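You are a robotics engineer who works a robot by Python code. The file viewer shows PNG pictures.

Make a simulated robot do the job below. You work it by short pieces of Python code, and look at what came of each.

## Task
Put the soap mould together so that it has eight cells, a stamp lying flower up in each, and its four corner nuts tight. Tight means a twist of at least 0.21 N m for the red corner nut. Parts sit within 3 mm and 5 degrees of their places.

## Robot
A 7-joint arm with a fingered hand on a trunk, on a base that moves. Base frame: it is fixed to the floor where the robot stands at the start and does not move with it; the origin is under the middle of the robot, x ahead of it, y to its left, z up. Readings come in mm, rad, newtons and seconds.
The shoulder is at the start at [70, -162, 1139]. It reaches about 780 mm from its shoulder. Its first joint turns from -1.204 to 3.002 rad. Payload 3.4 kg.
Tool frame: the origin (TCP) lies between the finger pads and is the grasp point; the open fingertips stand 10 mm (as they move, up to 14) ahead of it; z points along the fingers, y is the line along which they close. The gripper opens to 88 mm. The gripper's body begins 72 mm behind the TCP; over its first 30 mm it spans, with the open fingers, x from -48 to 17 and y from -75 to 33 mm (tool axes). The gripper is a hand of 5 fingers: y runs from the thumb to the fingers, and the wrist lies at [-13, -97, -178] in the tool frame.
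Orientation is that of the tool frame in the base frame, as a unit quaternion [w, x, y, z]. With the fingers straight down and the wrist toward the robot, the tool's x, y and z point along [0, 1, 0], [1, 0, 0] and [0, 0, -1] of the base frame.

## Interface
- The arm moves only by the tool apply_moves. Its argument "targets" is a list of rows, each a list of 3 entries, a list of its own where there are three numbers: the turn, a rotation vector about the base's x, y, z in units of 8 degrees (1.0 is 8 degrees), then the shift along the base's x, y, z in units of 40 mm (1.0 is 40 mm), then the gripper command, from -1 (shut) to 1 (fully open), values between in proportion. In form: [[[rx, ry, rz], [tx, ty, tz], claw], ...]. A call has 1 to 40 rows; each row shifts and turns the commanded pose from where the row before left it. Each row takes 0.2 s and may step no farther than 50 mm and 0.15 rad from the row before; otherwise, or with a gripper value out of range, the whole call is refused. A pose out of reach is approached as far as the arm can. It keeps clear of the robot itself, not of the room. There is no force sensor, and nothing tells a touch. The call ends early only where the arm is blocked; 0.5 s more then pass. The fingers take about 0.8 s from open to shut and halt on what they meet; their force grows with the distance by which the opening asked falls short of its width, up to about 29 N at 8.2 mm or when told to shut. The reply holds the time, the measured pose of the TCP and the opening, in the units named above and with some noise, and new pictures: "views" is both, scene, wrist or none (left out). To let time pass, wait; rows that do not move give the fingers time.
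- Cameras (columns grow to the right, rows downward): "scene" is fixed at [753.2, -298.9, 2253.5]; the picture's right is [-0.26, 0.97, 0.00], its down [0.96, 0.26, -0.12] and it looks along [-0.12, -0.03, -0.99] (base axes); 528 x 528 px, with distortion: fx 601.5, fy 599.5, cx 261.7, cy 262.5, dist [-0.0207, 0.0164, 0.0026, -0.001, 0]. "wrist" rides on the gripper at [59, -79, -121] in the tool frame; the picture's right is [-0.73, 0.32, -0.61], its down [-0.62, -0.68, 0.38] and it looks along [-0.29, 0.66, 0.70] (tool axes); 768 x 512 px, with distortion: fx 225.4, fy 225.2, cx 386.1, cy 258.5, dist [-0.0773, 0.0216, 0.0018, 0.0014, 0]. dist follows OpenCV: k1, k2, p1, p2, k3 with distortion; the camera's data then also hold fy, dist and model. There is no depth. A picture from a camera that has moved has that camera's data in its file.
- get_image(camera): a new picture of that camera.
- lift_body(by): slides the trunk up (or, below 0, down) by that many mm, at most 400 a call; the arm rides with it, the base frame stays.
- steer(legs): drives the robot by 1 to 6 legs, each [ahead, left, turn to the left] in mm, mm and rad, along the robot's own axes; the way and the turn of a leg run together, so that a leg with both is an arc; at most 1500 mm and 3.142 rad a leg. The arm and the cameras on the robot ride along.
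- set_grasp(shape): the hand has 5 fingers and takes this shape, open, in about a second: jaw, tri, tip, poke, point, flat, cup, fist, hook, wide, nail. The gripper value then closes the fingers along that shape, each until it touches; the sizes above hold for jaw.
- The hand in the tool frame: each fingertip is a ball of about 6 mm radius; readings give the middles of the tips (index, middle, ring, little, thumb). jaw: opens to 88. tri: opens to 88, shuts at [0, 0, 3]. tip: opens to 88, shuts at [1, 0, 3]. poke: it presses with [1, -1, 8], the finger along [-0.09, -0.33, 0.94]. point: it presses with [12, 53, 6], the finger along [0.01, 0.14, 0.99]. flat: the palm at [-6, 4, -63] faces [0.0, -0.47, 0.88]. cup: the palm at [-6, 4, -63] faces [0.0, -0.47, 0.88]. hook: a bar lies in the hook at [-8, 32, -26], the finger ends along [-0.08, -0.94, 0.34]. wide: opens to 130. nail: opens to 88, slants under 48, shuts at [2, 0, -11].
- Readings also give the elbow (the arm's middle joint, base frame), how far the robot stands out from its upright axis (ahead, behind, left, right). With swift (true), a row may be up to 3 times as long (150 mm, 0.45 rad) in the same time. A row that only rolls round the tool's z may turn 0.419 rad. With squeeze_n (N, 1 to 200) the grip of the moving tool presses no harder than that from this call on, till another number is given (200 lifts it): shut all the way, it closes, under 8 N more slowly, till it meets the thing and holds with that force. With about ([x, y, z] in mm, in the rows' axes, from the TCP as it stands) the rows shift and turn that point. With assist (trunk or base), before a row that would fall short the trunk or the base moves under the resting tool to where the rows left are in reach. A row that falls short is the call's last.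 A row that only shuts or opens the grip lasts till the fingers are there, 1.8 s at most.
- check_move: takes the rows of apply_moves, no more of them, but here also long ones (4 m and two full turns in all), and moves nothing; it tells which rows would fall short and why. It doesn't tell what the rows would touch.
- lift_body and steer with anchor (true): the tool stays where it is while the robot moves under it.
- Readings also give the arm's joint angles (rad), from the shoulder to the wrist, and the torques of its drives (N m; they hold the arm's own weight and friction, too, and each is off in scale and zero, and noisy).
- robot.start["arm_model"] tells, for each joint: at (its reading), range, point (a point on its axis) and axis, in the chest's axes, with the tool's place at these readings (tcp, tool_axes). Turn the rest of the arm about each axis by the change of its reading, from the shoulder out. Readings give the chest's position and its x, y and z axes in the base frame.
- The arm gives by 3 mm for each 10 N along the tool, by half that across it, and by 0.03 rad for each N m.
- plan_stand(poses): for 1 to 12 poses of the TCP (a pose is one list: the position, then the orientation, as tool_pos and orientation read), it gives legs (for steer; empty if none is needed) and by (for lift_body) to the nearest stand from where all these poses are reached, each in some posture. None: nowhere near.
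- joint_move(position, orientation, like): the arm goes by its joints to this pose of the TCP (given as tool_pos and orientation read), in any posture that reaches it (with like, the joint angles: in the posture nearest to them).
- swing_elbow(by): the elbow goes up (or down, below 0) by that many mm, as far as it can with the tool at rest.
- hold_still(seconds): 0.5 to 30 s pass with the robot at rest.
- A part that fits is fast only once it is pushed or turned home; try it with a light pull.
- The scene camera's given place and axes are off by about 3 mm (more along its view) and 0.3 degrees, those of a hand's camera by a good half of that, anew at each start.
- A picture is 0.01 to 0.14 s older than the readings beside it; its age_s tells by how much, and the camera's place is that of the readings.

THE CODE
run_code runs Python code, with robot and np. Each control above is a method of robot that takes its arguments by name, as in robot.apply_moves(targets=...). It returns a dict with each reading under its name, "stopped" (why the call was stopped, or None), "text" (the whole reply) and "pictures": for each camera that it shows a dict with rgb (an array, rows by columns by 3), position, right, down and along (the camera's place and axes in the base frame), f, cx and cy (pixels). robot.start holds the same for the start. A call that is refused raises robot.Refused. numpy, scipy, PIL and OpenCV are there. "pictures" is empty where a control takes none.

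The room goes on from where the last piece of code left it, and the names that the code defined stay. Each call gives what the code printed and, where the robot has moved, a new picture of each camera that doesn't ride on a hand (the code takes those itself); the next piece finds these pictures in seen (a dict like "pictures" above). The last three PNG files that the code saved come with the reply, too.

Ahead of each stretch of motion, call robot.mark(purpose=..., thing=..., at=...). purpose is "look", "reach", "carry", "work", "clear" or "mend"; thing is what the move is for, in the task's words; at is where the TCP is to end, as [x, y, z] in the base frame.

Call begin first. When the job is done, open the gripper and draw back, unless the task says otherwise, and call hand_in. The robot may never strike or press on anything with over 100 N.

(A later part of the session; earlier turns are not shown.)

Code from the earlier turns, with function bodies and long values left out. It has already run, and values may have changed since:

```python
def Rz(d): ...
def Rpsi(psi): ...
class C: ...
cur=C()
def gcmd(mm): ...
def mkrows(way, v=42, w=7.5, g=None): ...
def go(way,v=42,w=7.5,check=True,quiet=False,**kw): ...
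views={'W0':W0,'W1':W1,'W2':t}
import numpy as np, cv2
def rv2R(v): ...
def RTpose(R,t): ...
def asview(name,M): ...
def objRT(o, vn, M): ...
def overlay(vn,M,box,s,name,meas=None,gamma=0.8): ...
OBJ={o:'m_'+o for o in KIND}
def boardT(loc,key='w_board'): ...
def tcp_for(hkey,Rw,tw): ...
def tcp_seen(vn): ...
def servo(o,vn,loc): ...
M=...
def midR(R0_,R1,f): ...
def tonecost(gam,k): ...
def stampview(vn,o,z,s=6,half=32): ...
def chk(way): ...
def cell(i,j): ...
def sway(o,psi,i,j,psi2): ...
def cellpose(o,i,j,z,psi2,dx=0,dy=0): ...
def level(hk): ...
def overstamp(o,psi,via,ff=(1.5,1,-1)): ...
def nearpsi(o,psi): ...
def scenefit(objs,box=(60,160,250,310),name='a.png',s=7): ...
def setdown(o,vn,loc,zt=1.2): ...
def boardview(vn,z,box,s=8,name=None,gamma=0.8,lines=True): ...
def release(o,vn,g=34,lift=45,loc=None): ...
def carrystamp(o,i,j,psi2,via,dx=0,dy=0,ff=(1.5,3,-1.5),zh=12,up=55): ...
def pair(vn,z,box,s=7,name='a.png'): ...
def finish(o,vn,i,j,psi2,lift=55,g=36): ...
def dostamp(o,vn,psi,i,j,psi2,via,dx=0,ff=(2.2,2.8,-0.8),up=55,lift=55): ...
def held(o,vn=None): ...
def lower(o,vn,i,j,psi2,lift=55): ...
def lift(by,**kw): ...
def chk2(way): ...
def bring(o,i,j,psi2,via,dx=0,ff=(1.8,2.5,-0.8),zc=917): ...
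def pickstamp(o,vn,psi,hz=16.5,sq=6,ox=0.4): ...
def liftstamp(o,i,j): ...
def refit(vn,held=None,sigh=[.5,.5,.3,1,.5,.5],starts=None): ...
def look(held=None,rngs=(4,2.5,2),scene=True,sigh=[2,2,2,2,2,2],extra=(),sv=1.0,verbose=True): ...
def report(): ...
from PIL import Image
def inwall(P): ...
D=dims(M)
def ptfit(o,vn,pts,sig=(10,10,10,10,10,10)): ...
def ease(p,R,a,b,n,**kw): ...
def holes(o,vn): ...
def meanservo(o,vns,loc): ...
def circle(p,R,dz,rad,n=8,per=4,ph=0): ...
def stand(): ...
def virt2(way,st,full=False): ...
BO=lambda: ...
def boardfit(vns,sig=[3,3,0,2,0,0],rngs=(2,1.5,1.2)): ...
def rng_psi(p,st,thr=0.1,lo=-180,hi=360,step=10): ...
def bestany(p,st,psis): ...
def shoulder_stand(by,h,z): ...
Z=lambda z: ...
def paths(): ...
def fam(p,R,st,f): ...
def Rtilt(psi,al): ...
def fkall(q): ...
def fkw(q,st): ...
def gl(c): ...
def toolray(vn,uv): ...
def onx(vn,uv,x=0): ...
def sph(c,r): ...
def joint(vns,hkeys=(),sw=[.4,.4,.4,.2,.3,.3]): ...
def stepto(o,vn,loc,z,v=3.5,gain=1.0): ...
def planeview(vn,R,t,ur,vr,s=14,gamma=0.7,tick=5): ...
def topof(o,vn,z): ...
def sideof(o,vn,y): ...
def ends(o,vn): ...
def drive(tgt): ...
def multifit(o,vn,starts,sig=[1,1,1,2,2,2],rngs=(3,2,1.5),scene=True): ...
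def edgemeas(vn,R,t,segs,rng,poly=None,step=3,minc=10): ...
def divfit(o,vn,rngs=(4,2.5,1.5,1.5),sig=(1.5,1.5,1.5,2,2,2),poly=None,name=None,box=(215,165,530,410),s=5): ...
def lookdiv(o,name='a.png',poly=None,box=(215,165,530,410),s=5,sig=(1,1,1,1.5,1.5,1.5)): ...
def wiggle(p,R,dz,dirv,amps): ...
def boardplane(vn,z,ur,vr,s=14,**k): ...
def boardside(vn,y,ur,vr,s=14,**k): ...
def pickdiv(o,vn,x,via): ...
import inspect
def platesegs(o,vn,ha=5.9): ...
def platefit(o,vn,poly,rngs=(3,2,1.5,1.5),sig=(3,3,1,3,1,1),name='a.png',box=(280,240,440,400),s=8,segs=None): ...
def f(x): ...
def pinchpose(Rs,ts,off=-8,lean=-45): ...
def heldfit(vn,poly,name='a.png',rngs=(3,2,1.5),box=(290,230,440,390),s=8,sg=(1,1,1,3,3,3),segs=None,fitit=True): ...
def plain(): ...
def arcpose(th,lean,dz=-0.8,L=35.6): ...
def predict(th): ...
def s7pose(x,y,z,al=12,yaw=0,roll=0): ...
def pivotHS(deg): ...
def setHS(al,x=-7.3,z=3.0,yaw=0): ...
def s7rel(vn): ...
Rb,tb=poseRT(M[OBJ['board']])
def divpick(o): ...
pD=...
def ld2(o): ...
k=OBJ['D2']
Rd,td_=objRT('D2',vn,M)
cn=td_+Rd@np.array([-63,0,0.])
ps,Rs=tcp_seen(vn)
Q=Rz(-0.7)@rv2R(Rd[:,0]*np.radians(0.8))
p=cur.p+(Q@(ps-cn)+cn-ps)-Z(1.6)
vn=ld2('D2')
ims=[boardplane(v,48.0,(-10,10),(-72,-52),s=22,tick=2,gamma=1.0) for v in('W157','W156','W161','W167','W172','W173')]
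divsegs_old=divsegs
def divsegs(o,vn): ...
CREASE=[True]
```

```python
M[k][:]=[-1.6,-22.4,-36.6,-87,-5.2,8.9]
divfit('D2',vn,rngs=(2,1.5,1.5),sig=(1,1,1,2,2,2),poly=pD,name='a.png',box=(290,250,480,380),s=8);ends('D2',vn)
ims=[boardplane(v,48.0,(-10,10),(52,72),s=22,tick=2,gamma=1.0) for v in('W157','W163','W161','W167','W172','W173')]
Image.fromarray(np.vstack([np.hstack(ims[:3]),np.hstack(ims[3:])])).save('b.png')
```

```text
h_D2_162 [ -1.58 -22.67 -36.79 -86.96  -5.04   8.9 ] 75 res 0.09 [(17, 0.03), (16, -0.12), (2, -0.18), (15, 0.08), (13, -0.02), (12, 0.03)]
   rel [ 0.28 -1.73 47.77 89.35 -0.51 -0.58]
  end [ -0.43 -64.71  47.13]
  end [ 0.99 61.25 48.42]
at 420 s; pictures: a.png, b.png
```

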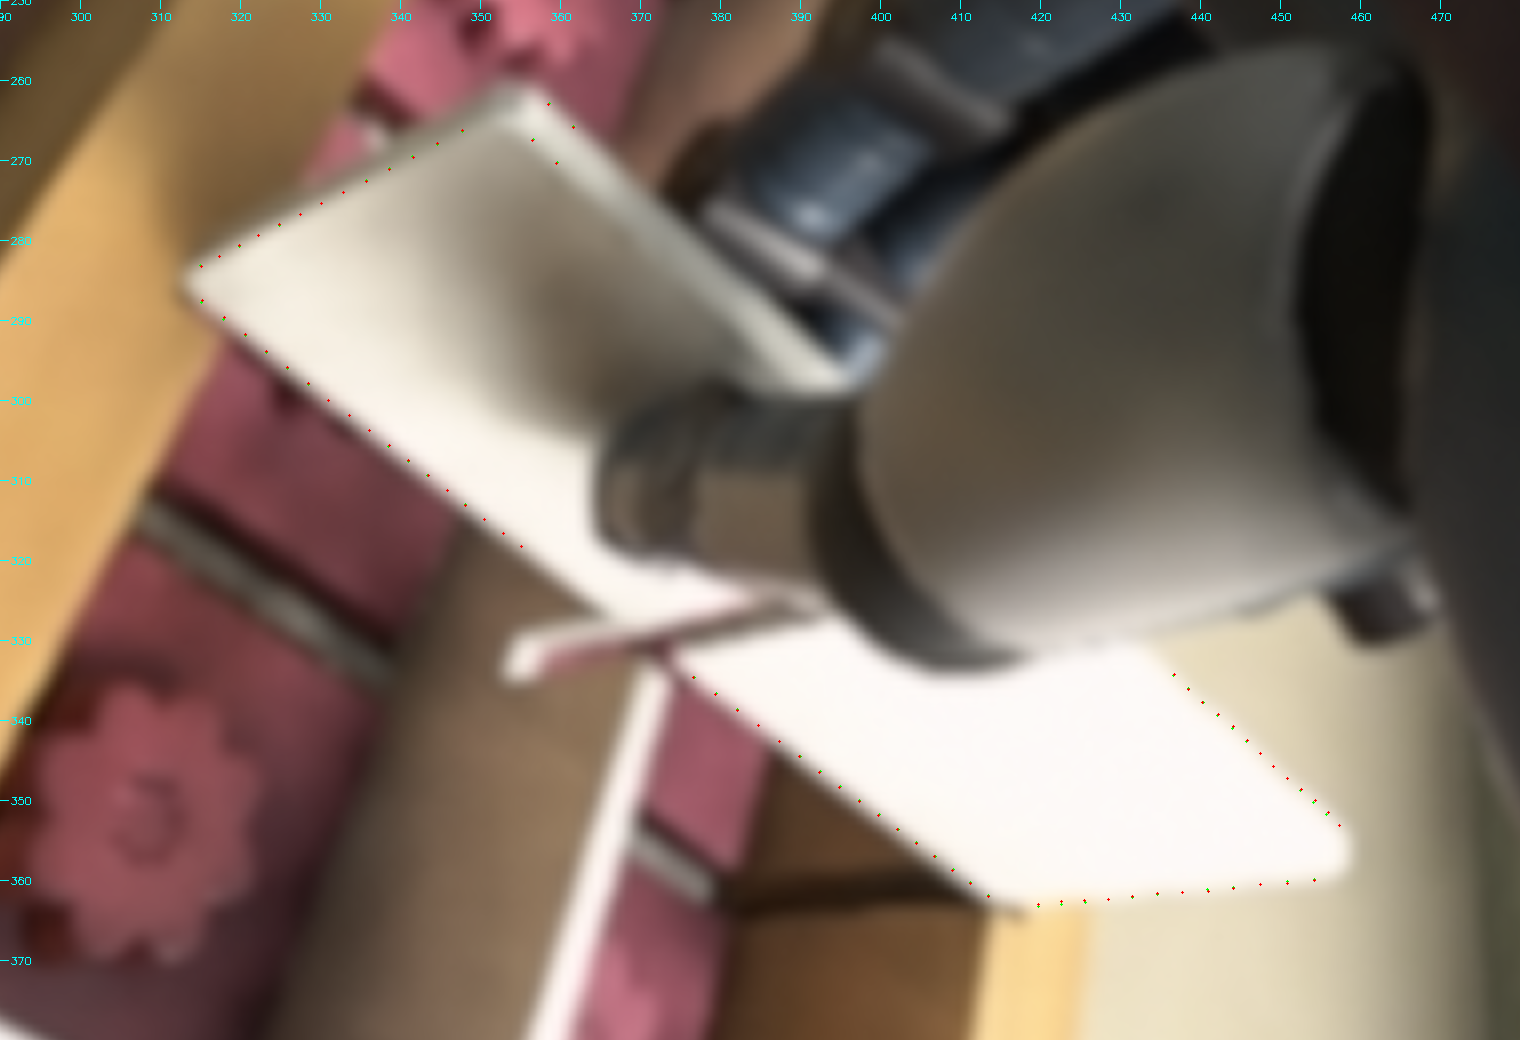

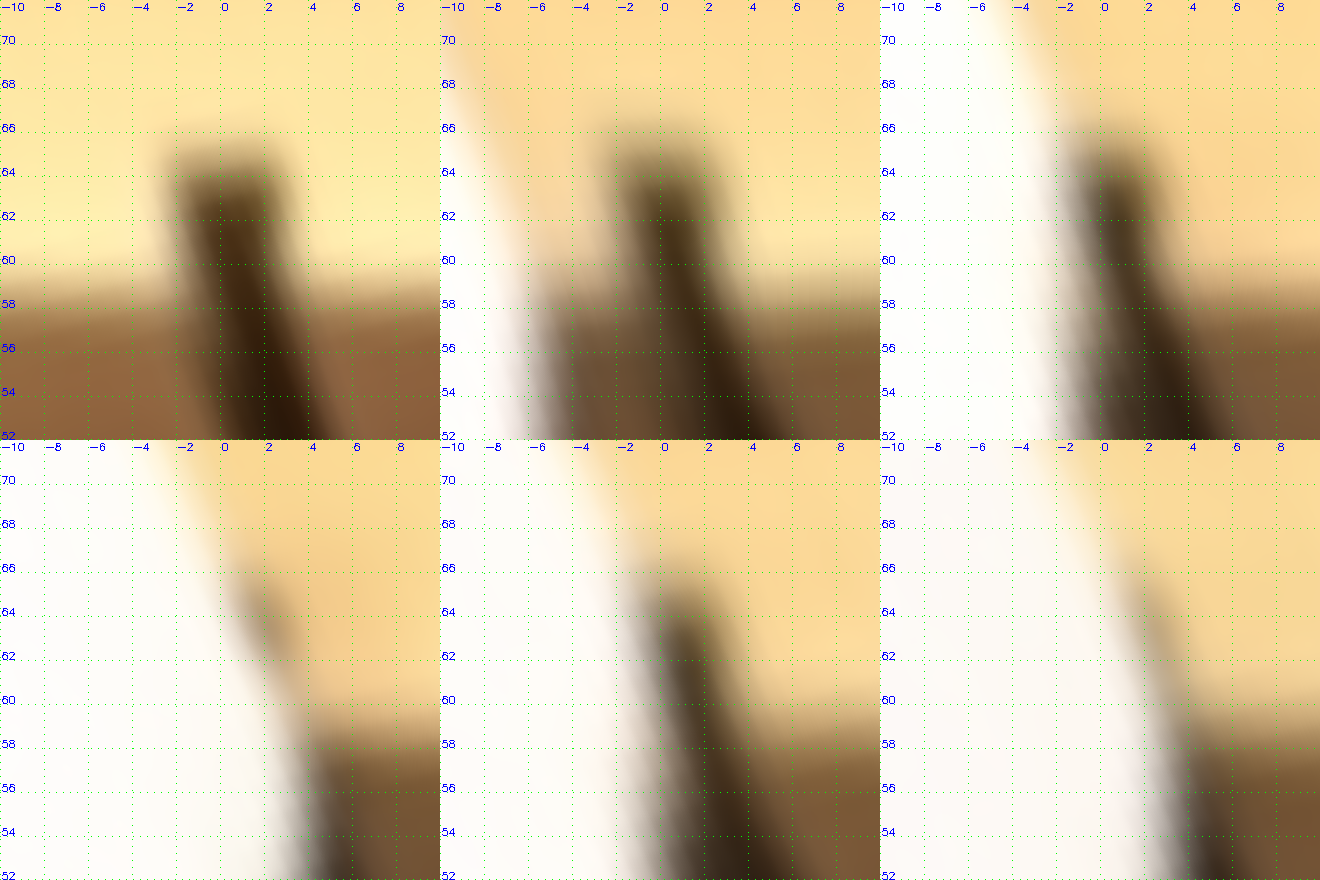

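```python
p=cur.p+Rb@np.array([-0.1,2.1,0.6]);R=cur.R
r=go([(p,R,None,1.3)]+wiggle(p,R,4,Rb[:,0],[0,-.3,0.2,0]))
vn=ld2('D2')
```

```text
t 421.1 pos [558.7, -618.8, 917.3] d [ 1.7 -0.9  0.8] psi 76.5 dR [-0.  -0.2  0.2] gap 0.0 stopped None
   q [1.744, 2.211, -2.039, 1.689, 2.217, -1.072, -1.745] tq [-2.75, -1.18, 4.48, -0.17, 0.6, 0.16, -0.02]
W174 [ 0.85 -1.71  0.64 -0.02  0.22 -0.17]
   h_D2_162 [ -1.34 -23.29 -36.74 -86.31  -5.39   7.74] 74 res 0.1 [(16, 0.03), (16, -0.11), (3, -0.03), (14, 0.06), (13, -0.01), (12, 0.01)]
   rel [-0.18  0.83 45.33 89.9  -0.86 -1.95]
  end [ -0.27 -62.12  43.19]
  end [-0.09 63.78 47.46]
[[6.8, 4.5, 2.5], [-8.3, 6.1, 4.3], [-1.3, -5.1, 3.1]]
at 421 s; pictures: scene, a.png
```

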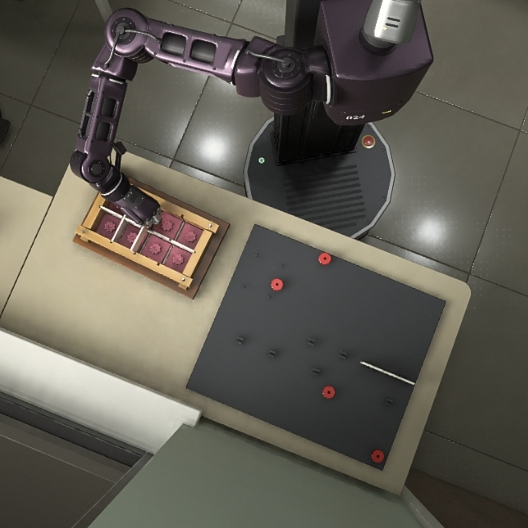

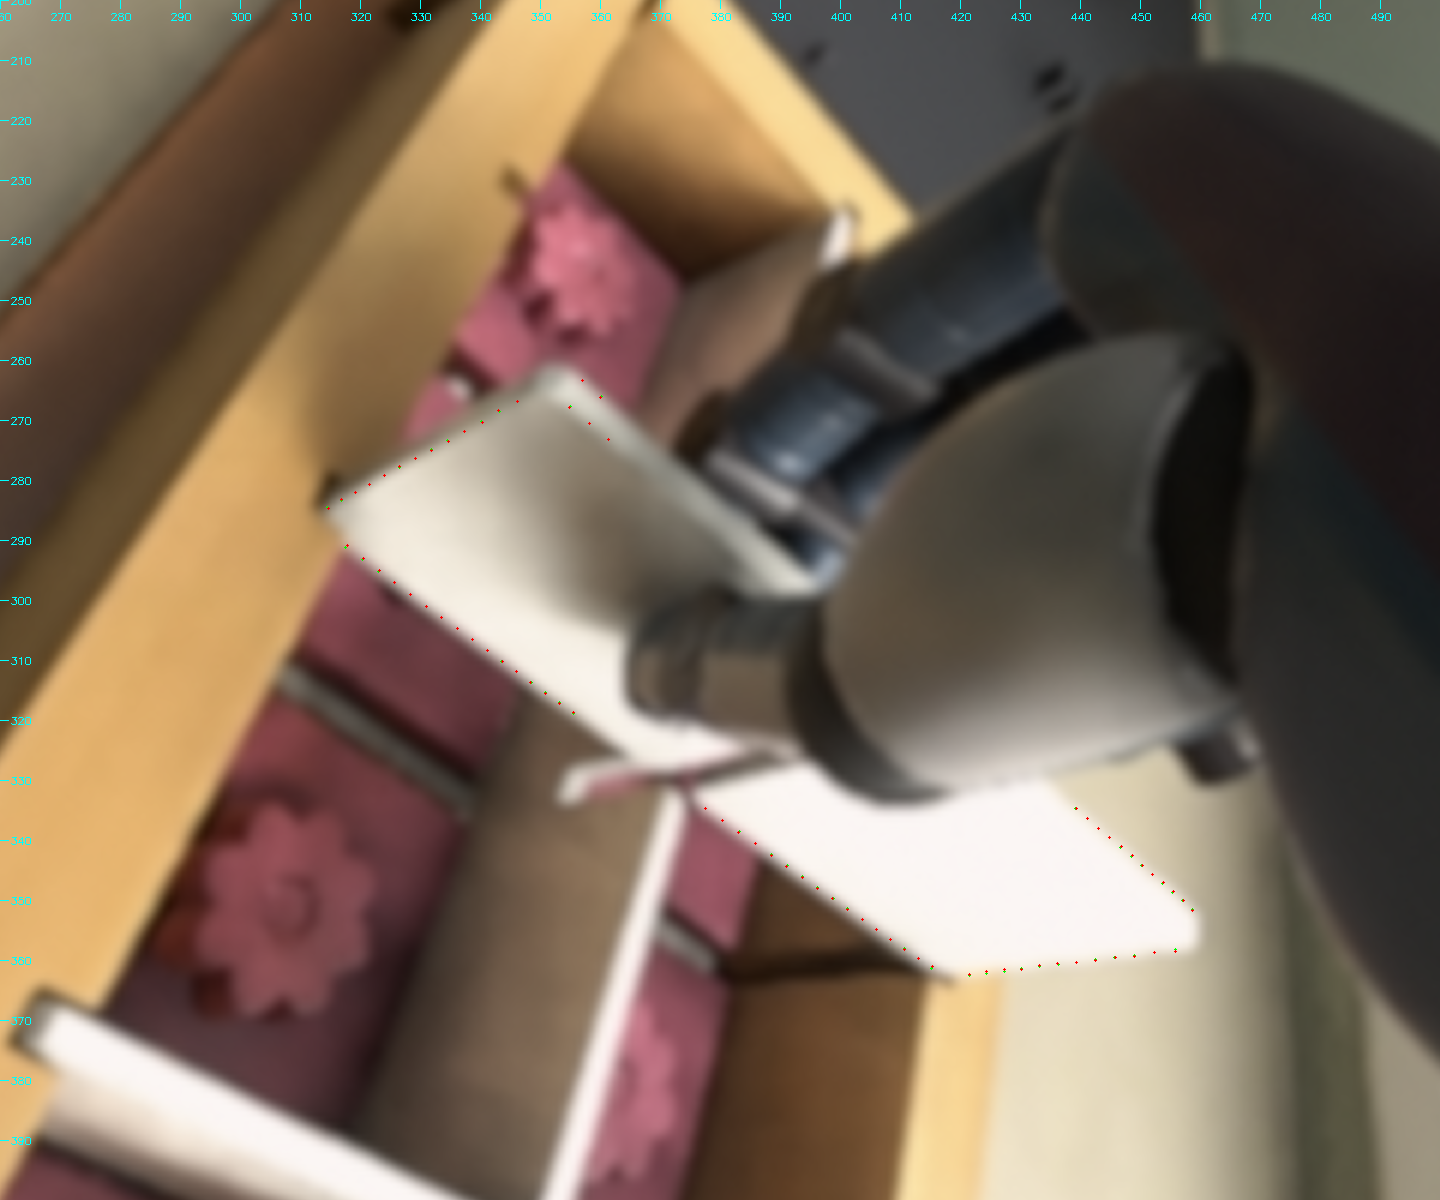

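```python
p,R=servo('D2',vn,[0.05,0.3,42.5,89.85,-0.5,-0.6]);print(Rb.T@(p-cur.p))
r=go([(p,R,None,1.5),(p-Z(5),R,None,2.5)])
vn=ld2('D2')
```

```text
[ 0.40743423  0.24356132 -2.15263061]
t 422.2 pos [559.0, -619.6, 909.9] d [ 1.9 -1.2  0.6] psi 76.3 dR [0.2 0.1 0.2] gap 0.0 stopped None
   q [1.758, 2.189, -2.073, 1.655, 2.232, -1.082, -1.749] tq [-2.69, -2.34, 4.44, -0.22, 0.59, 0.17, 0.0]
W175 [-0.17 -1.26  1.15  0.01  0.24 -0.11]
   h_D2_162 [ -1.37 -23.25 -36.63 -86.41  -5.26   7.76] 70 res 0.09 [(15, 0.02), (15, -0.13), (3, -0.06), (14, 0.05), (11, 0.02), (12, 0.01)]
   rel [ 0.   -0.65 37.08 89.78 -0.34 -0.15]
  end [ -0.24 -63.63  36.92]
  end [ 0.25 62.34 37.24]
[[6.8, 4.5, 2.5], [-8.3, 6.1, 4.3], [-1.3, -5.1, 3.1]]
at 422 s; pictures: scene, a.png
```

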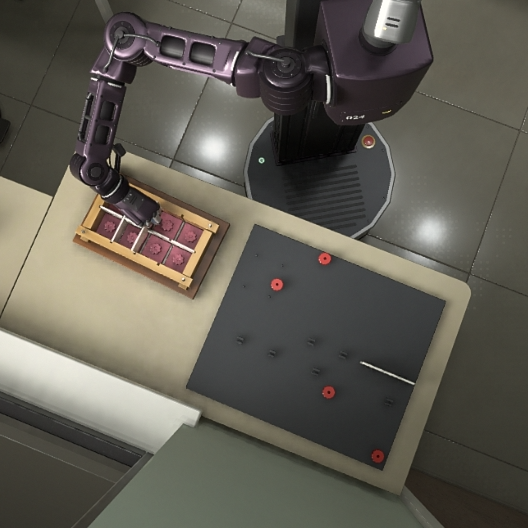

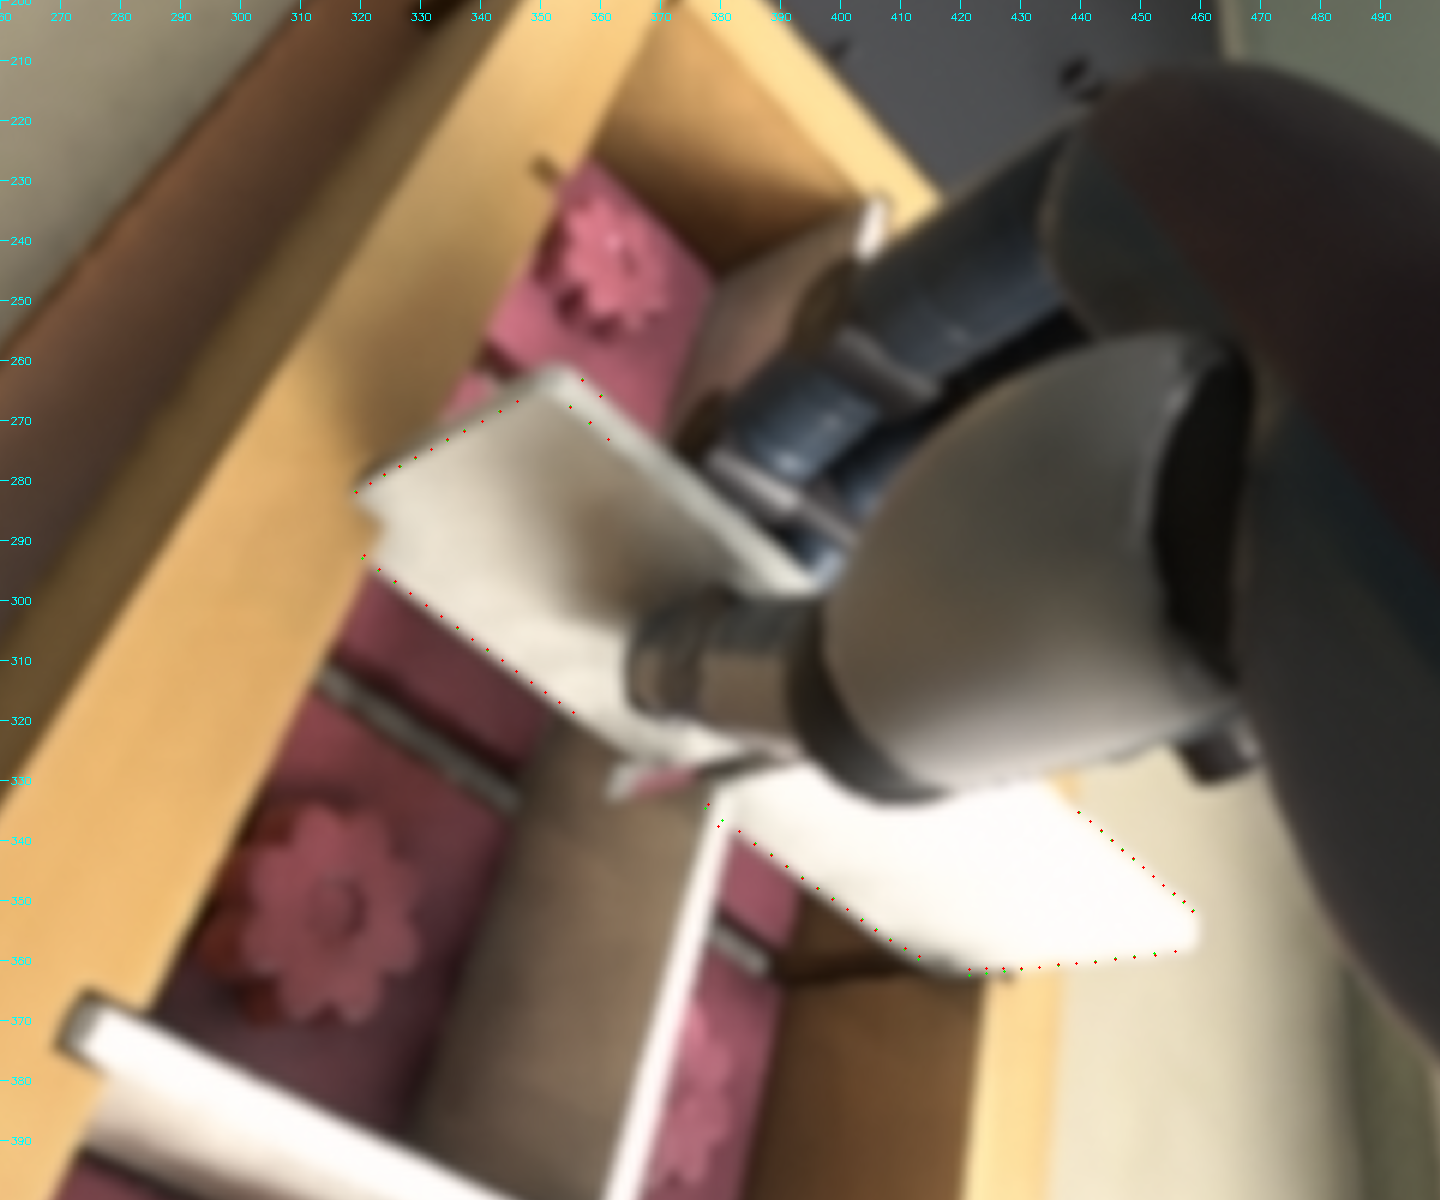

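```python
p=cur.p+Rb@np.array([0,0.8,0])-Z(9)
r=go([(p,cur.R,None,4.5)]+wiggle(p,cur.R,9,Rb[:,1],[0,.25,-.25,0]))
vn=ld2('D2')
```

```text
t 423.9 pos [559.4, -619.7, 892.3] d [ 1.5 -1.2  1. ] psi 76.3 dR [0.2 0.1 0.2] gap 0.0 stopped None
   q [1.794, 2.173, -2.147, 1.623, 2.236, -1.054, -1.785] tq [-2.59, -2.98, 4.39, -0.13, 0.66, 0.11, 0.03]
W176 [ 0.43  0.33  1.55  0.05  0.13 -0.19]
   h_D2_162 [ -1.37 -22.91 -36.8  -86.23  -5.21   8.37] 45 res 0.13 [(12, -0.03), (7, -0.02), (2, -0.1), (14, 0.03), (5, 0.02), (5, 0.03)]
   rel [-0.75 -0.02 19.46 89.95 -0.31  0.4 ]
  end [ -0.8  -63.01  19.9 ]
  end [-0.7  62.96 19.03]
[[6.8, 4.5, 2.5], [-8.3, 6.1, 4.3], [-1.5, -6.7, 2.6]]
at 424 s; pictures: scene, a.png
```

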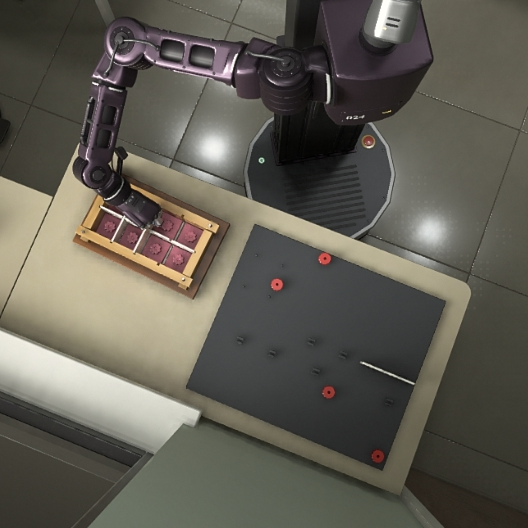

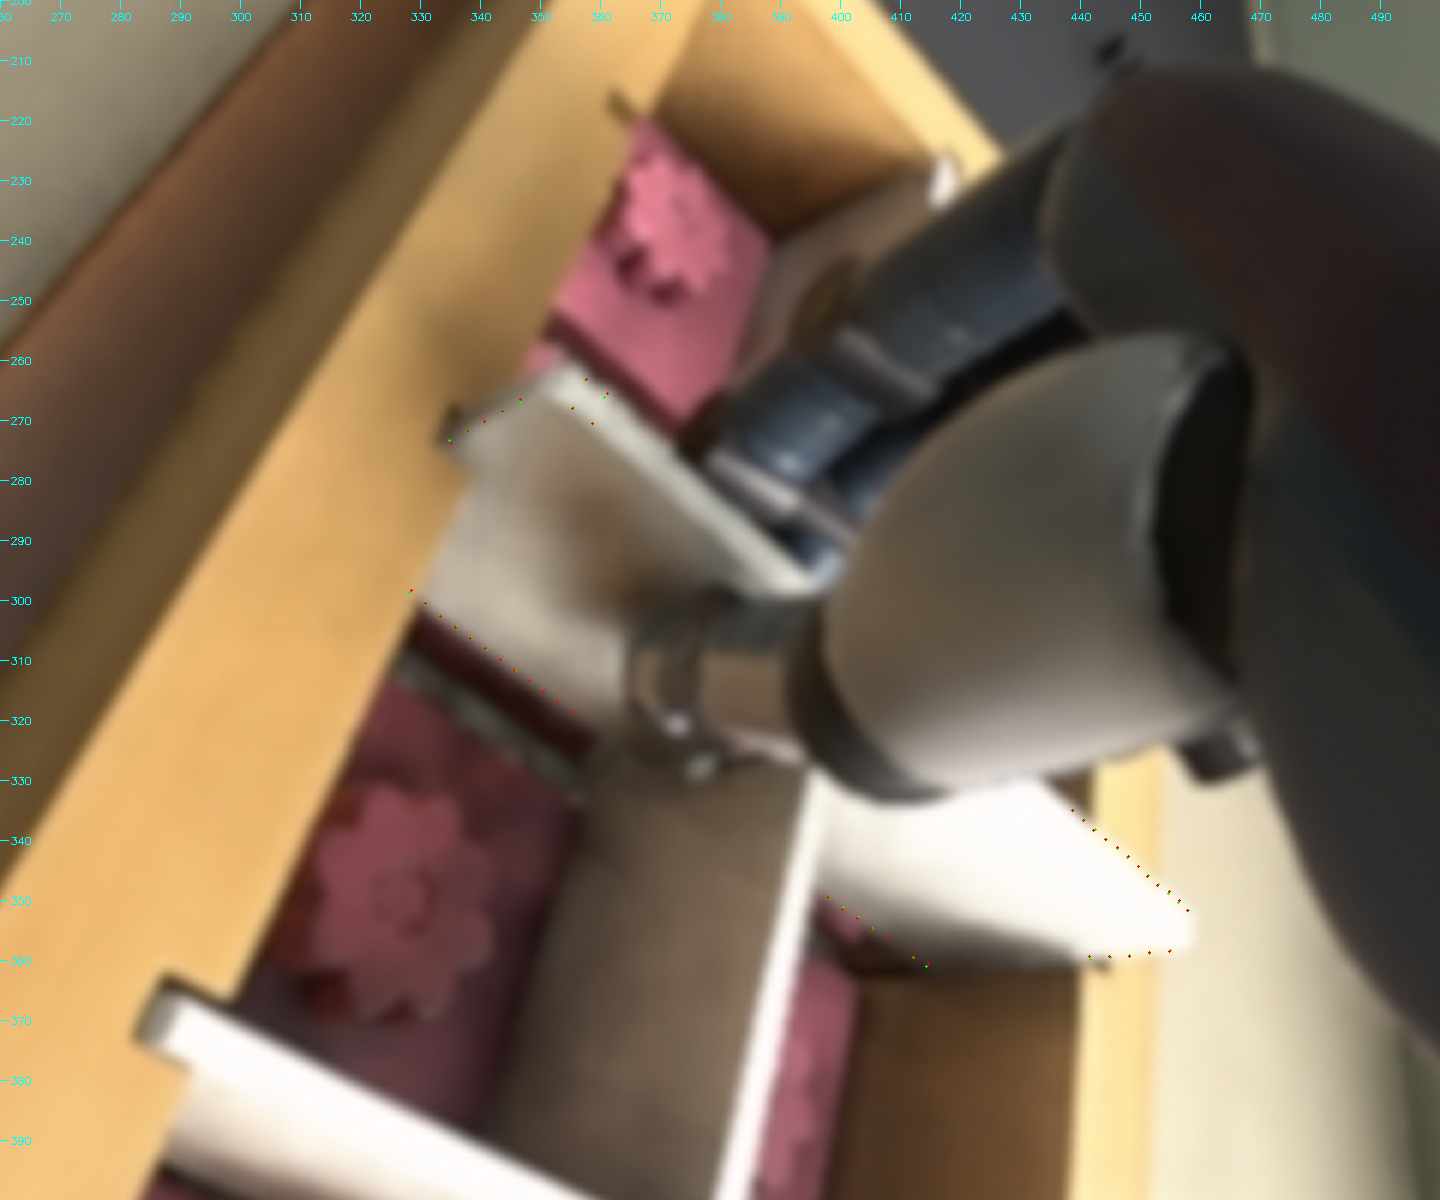

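```python
p=cur.p+Rb@np.array([0.5,0.2,0])
r=go([(p-Z(14.5),cur.R,None,5)])
robot.mark(purpose='work',thing='short divider',at=[float(v) for v in cur.p-Z(3)])
r=go([(cur.p-Z(3.5),cur.R,None,2)])
vn=ld2('D2')
```

```text
t 424.9 pos [560.8, -618.5, 876.6] d [ 2.8  0.6 -0.2] psi 76.3 dR [0.2 0.1 0.2] gap 0.0 stopped None
   q [1.833, 2.162, -2.211, 1.59, 2.241, -1.035, -1.82] tq [-2.62, -2.25, 4.02, -0.11, 0.51, 0.1, 0.0]
t 425.6 pos [560.2, -620.2, 875.1] d [ 2.2 -1.1  1.8] psi 76.3 dR [0.2 0.1 0.2] gap 0.0 stopped None
   q [1.838, 2.161, -2.22, 1.585, 2.243, -1.035, -1.827] tq [-3.16, -2.91, 2.81, -0.84, 0.05, 0.28, -0.03]
W177 [ 0.16 -0.56  1.77  0.05  0.21 -0.15]
   h_D2_162 [ -2.76 -23.   -34.29 -86.25  -4.33   8.45] 32 res 0.25 [(1, -0.24), (2, 0.56), (12, -0.69), (14, 0.19), (3, -0.01)]
   rel [ 1.57 -0.36  4.87 90.01  0.58  0.4 ]
  end [  1.58 -63.35   5.32]
  end [ 1.56 62.62  4.43]
[[6.8, 4.5, 2.5], [-8.3, 6.1, 4.3], [-1.5, -6.7, 2.6]]
at 426 s; pictures: scene, a.png
```

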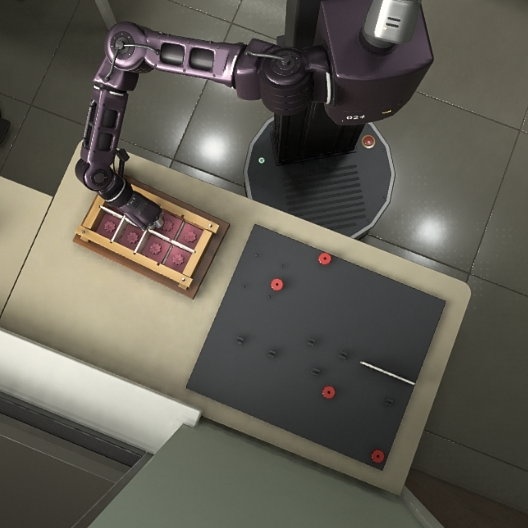

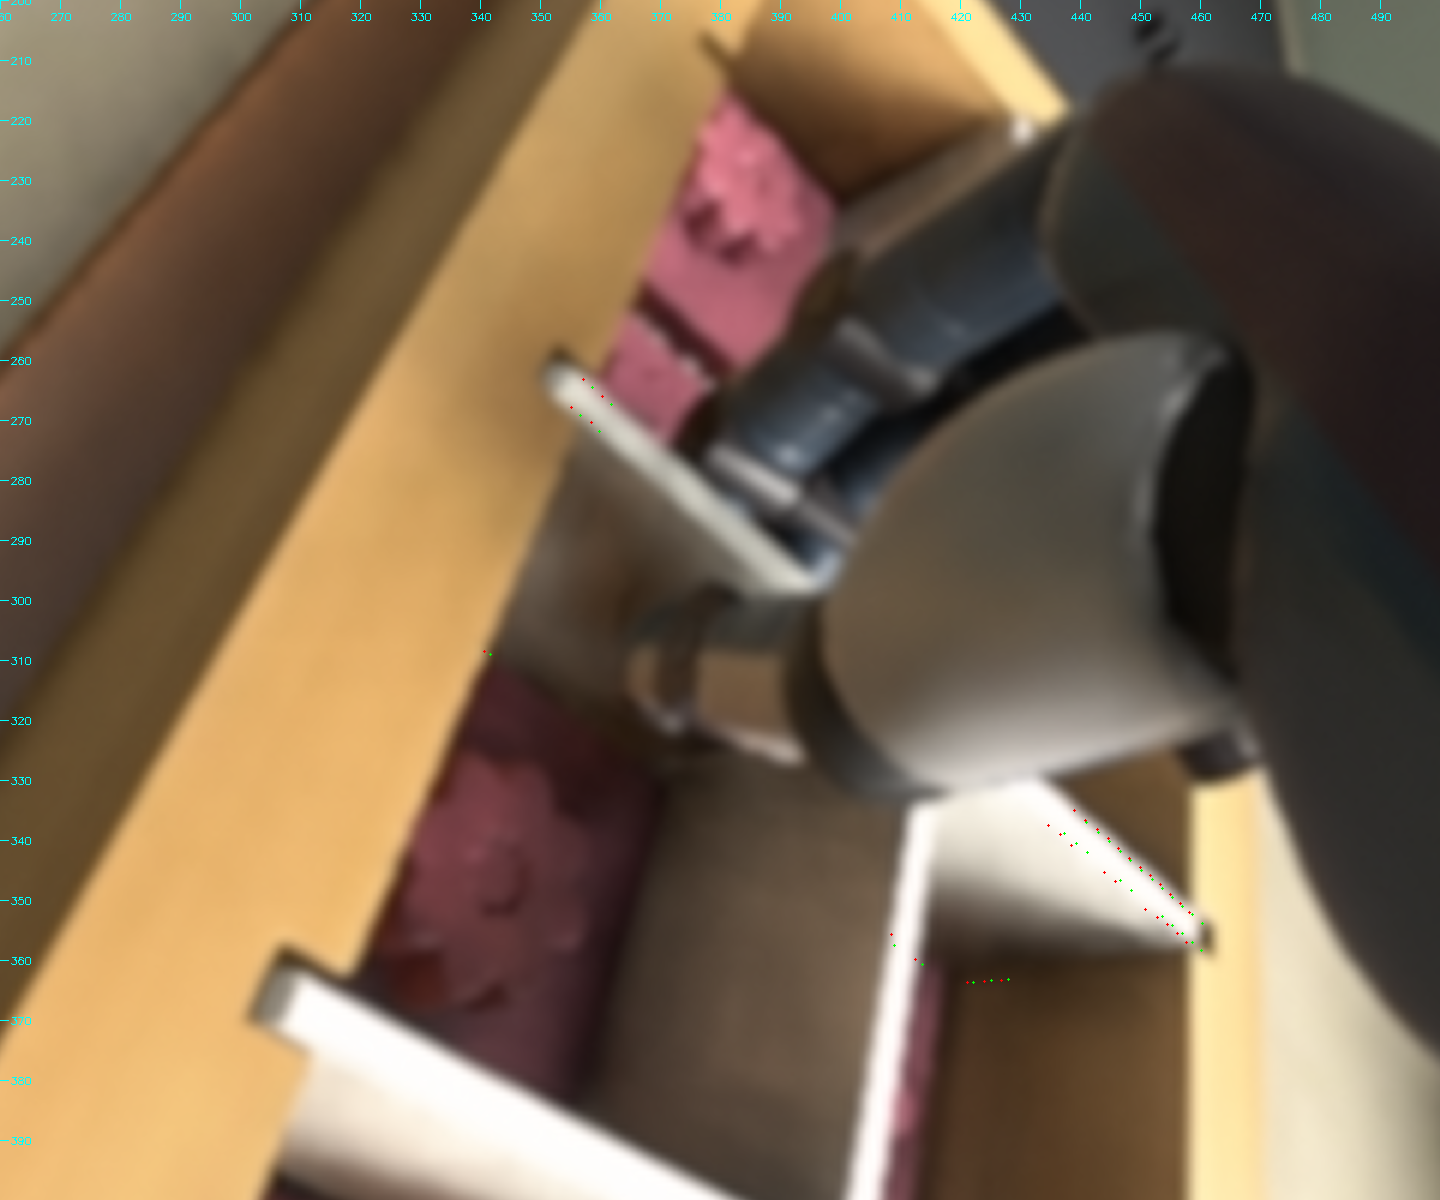

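```python
robot.mark(purpose='clear',thing='short divider',at=[float(v) for v in cur.p+Z(60)])
ease(cur.p+Z(2.5),cur.R,3,22,4)
r=go([(cur.p+Z(20),cur.R,None,10),(cur.p+[3,10,60],midR(cur.R,Rpsi(76),0.5) if 'f' in inspect.signature(midR).parameters else cur.R,gcmd(26),25)])
M['b_D2']=np.array([0.0,0.25,4.0,90,0,0.]);OBJ['D2']='b_D2'
vn=look(None,extra=[('D2',[1,1,1,1,1,1])],scene=False)
overlay(vn,M,(260,200,500,400),6,'a.png',1)
pP,RP=divpick('D3');pP=pP+[-2,1.5,0]
way=[((625,-490,962),56),((720,-200,945),6),(pP+[-6,-35,56],RP,gcmd(24)),(pP+Z(32),RP,None,20)]
rows=mkrows(way,42)[0];print(len(rows),robot.check_move(targets=rows)['text'][:200])
```

```text
t 432.3 pos [560.7, -620.3, 875.5] d [ 2.7 -1.2 -0.3] psi 76.3 dR [0.2 0.1 0.2] gap 17.7 stopped None
   q [1.836, 2.161, -2.215, 1.585, 2.241, -1.037, -1.824] tq [-2.87, -2.75, 4.35, -0.12, 0.55, 0.05, 0.03]
t 433.6 pos [563.2, -609.0, 935.6] d [ 2.2  0.1 -0.2] psi 75.9 dR [ 0.  -0.2 -0. ] gap 22.4 stopped None
   q [1.663, 2.15, -1.946, 1.719, 2.199, -1.115, -1.588] tq [-2.98, -0.08, 4.89, -0.33, 0.58, 0.06, -0.02]
W178 {'W178': (595, 0.24)} {'W178': 0} [430, 429]
   v_W178 [ 1.17 -0.39  1.02  0.06  0.34 -0.1 ] [0.11 0.12 0.16 0.06 0.07 0.03]
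   b_D2 [ 0.03  0.25  4.07 89.77  0.12  0.1 ] [0.67 1.   0.94 0.44 0.82 0.92]
20 every row is in reach
fingertips at the last pose, as now bent (base frame): [[784.0, 21.0, 888.0], [781.0, 7.0, 888.0], [756.0, -4.0, 939.0], [754.0, -14.0, 944.0], [746.0, 18.0, 889.0]]
at 434 s; pictures: scene, a.png
```

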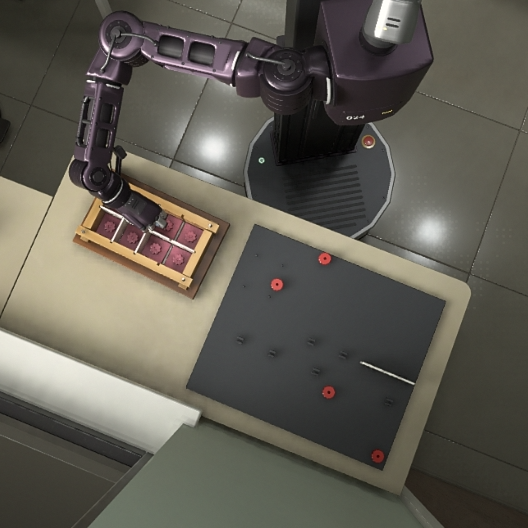

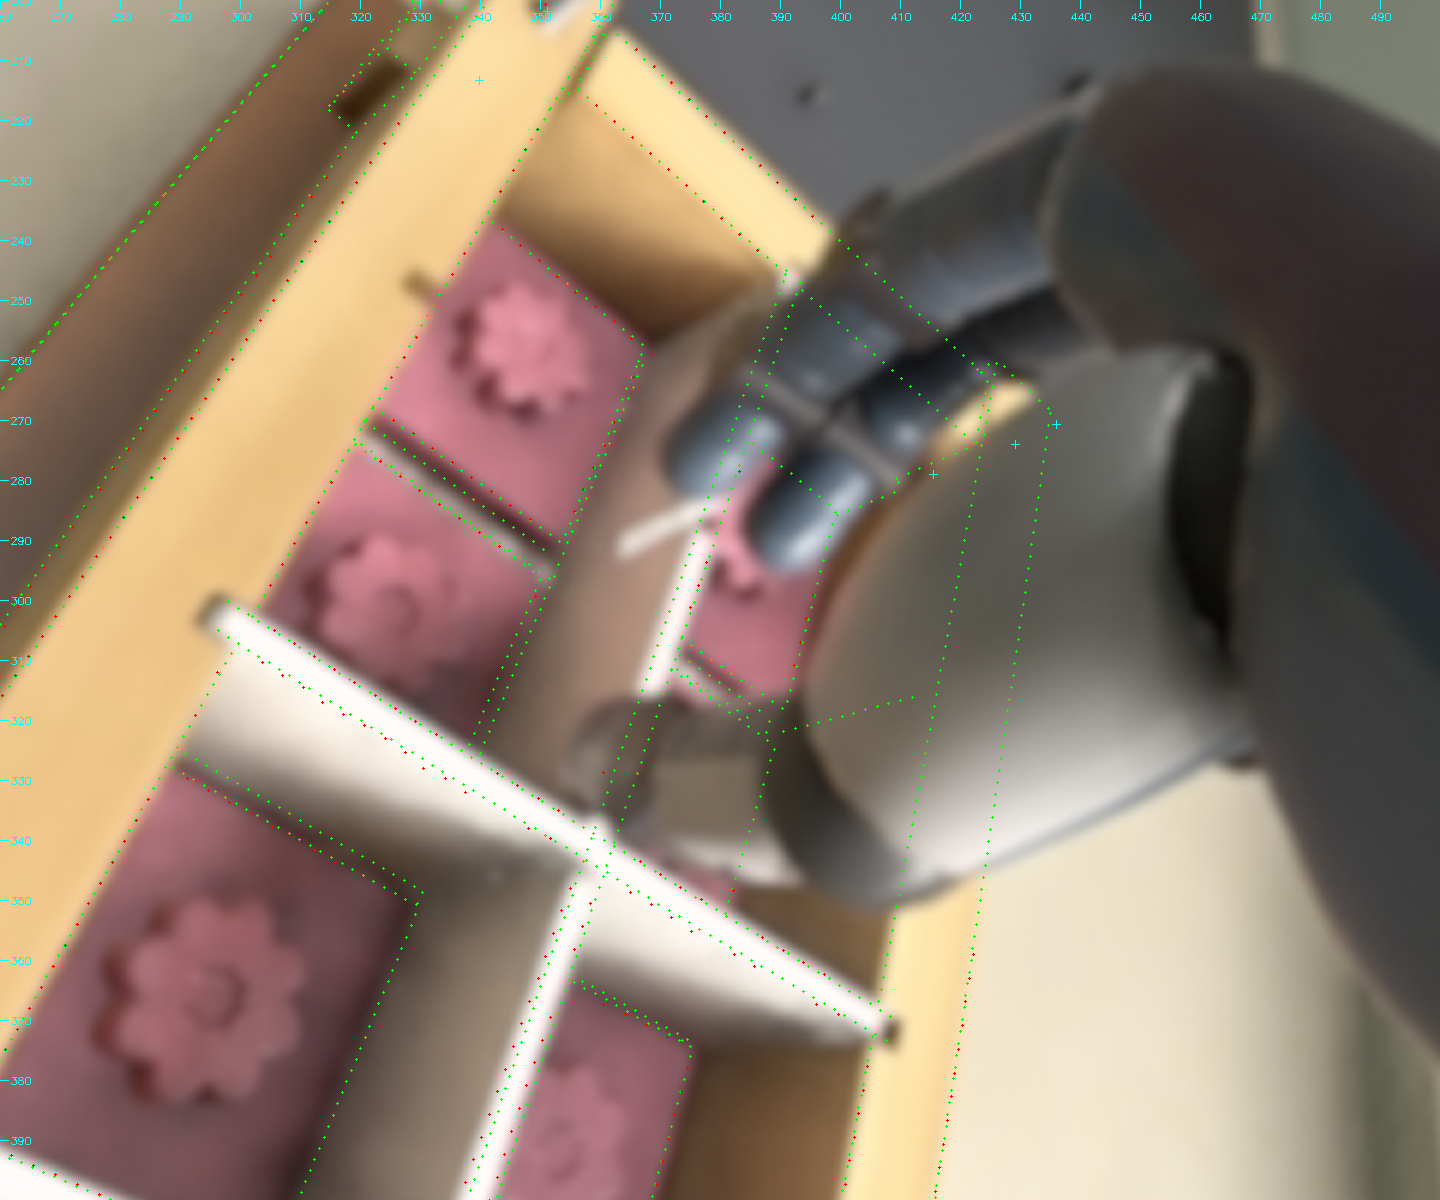

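```python
robot.mark(purpose='reach',thing='short divider',at=[float(v) for v in pP])
way=[((625,-490,962),56,gcmd(28))]+way[1:]
r=go(way,v=42,squeeze_n=15)
vn=look(None,extra=[('D3',[2,2,0,1.5,0,0])],scene=False)
ps,Rs=tcp_seen(vn);print(ps,cur.p,(divpick('D3')[1].T@(divpick('D3')[0]-ps)).round(1))
overlay(vn,M,(230,200,470,420),6,'a.png',1)
```

```text
t 438.9 pos [765.2, 16.6, 892.1] d [ 2.6 -0.6 -0.2] psi -6.5 dR [-0.3 -0.2  0.2] gap 22.5 stopped None
   q [1.422, -0.08, -1.953, 0.693, 1.066, -1.148, 1.593] tq [14.91, 0.31, 2.13, -1.76, -0.34, 0.09, 0.03]
W179 {'W179': (44, 0.28)} {'W179': 0} [40]
   v_W179 [-0.36  0.29 -0.65  0.02  0.06  0.02] [0.82 0.53 0.68 0.15 0.14 0.14]
   m_D3 [760.03 -11.91   0.   -97.37   0.     0.  ] [0.72 1.99 0.   0.23 0.   0.  ]
[763.7507141   17.33430743 892.09754634] [762.56330824  17.24023412 892.32362909] [-1.5  0.6 31.8]
at 439 s; pictures: scene, a.png
```

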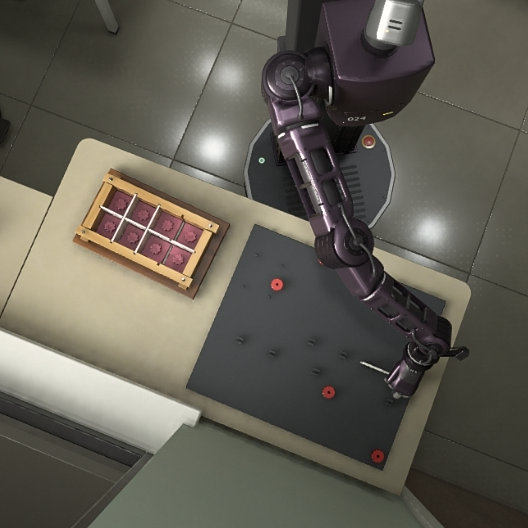

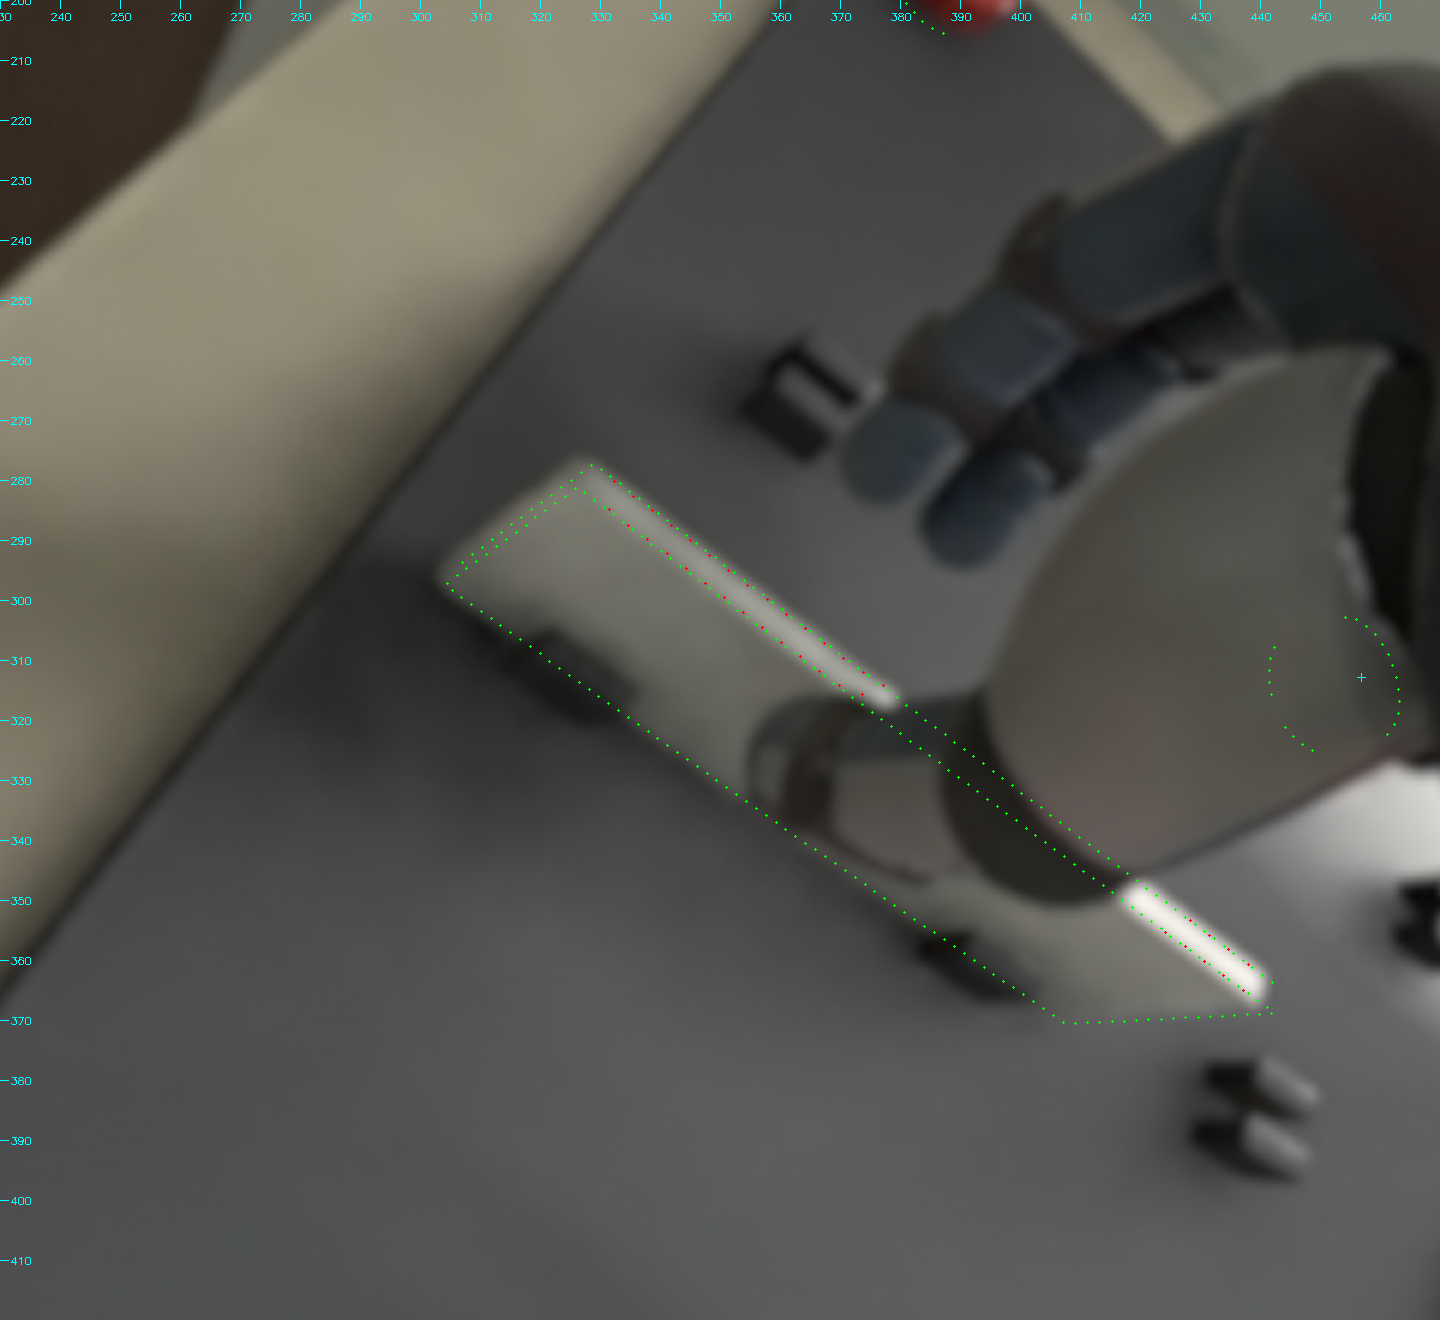

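```python
o='D3';k='h_D3';x=-60.0
pP,RP=divpick(o);off=np.clip(views[vn]['cmd'][0]-tcp_seen(vn)[0],-2.2,2.2);p=pP+off
go([(p+Z(10),RP,None,22),(p,RP,gcmd(14),10)])
go([(cur.p,cur.R,gcmd(1.0))],squeeze_n=9);print(cur.r['fingertips'])
OBJ[o]=k;M[k][:]=[-1,-27,-33,-89.5,-2.8,0.5]
pS,RS=tcp_for(k,*boardT([x,0,60,90,0,0],OBJ['board']));robot.mark(purpose='carry',thing='short divider',at=[float(v) for v in pS-Z(56)])
r=go([(cur.p+Z(14),cur.R,None,7),(cur.p+[-6,-14,62],cur.R,None,22),((725,-200,950),6)],v=32,w=7)
CREASE[0]=False
vn=look(o,rngs=(9,6,4,2.5,2),sigh=[2,2,2,4,3,3],scene=False);divfit(o,vn,name='b.png',poly=pD);print(np.array(cur.r['fingertips'])[[0,1,4]].tolist())
```

```text
t 439.8 pos [765.2, 14.0, 860.6] d [ 2.2 -1.7  0.1] psi -7.0 dR [-0.3  0.2 -0.1] gap 14.6 stopped None
   q [1.311, -0.105, -1.808, 0.581, 0.909, -1.136, 1.541] tq [14.04, -1.18, 2.01, -1.45, -0.43, 0.22, 0.02]
t 441.2 pos [764.9, 14.6, 860.9] d [ 1.9 -1.1  0.4] psi -7.0 dR [-0.2  0.2 -0.1] gap 0.1 stopped None
   q [1.309, -0.108, -1.808, 0.574, 0.911, -1.134, 1.539] tq [15.0, -0.34, 1.89, -0.86, -0.3, 0.11, 0.02]
[[7.8, 5.0, 3.9], [-7.4, 5.4, 3.5], [-20.6, -5.8, -51.0], [-30.5, -6.7, -55.5], [-0.3, -6.5, 2.8]]
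t 444.2 pos [727.8, -201.1, 949.4] d [ 2.8 -1.1 -0.6] psi 5.8 dR [ 0.2  0.  -0.2] gap 0.1 stopped None
   q [1.742, 0.778, -2.108, 1.925, 0.829, -1.164, 1.763] tq [11.06, -0.56, 4.49, -1.32, -0.29, -0.03, -0.03]
W180 {'W180': (89, 0.22)} {'W180': 44} [78]
   h_D3_180 [ -0.71 -25.03 -34.71 -87.83  -4.9    2.7 ] [0.65 1.55 1.21 0.8  0.63 1.11]
   v_W180 [-0.71 -0.69  0.79  0.02 -0.01  0.01] [0.39 0.32 0.27 0.07 0.12 0.06]
   rel [-418.54   67.21   75.32   18.49   -4.76    2.82]
   h_D3_180 [ -1.2  -23.52 -34.   -87.95  -4.67   2.74] 91 res 0.11 [(15, 0.03), (17, -0.03), (20, -0.17), (17, 0.41), (12, -0.02), (10, 0.04)]
   rel [-419.85   66.31   76.03   18.37   -4.53    2.86]
[[7.6, 5.5, 3.6], [-7.7, 5.6, 3.6], [-0.2, -6.6, 1.9]]
at 444 s; pictures: scene, b.png
```

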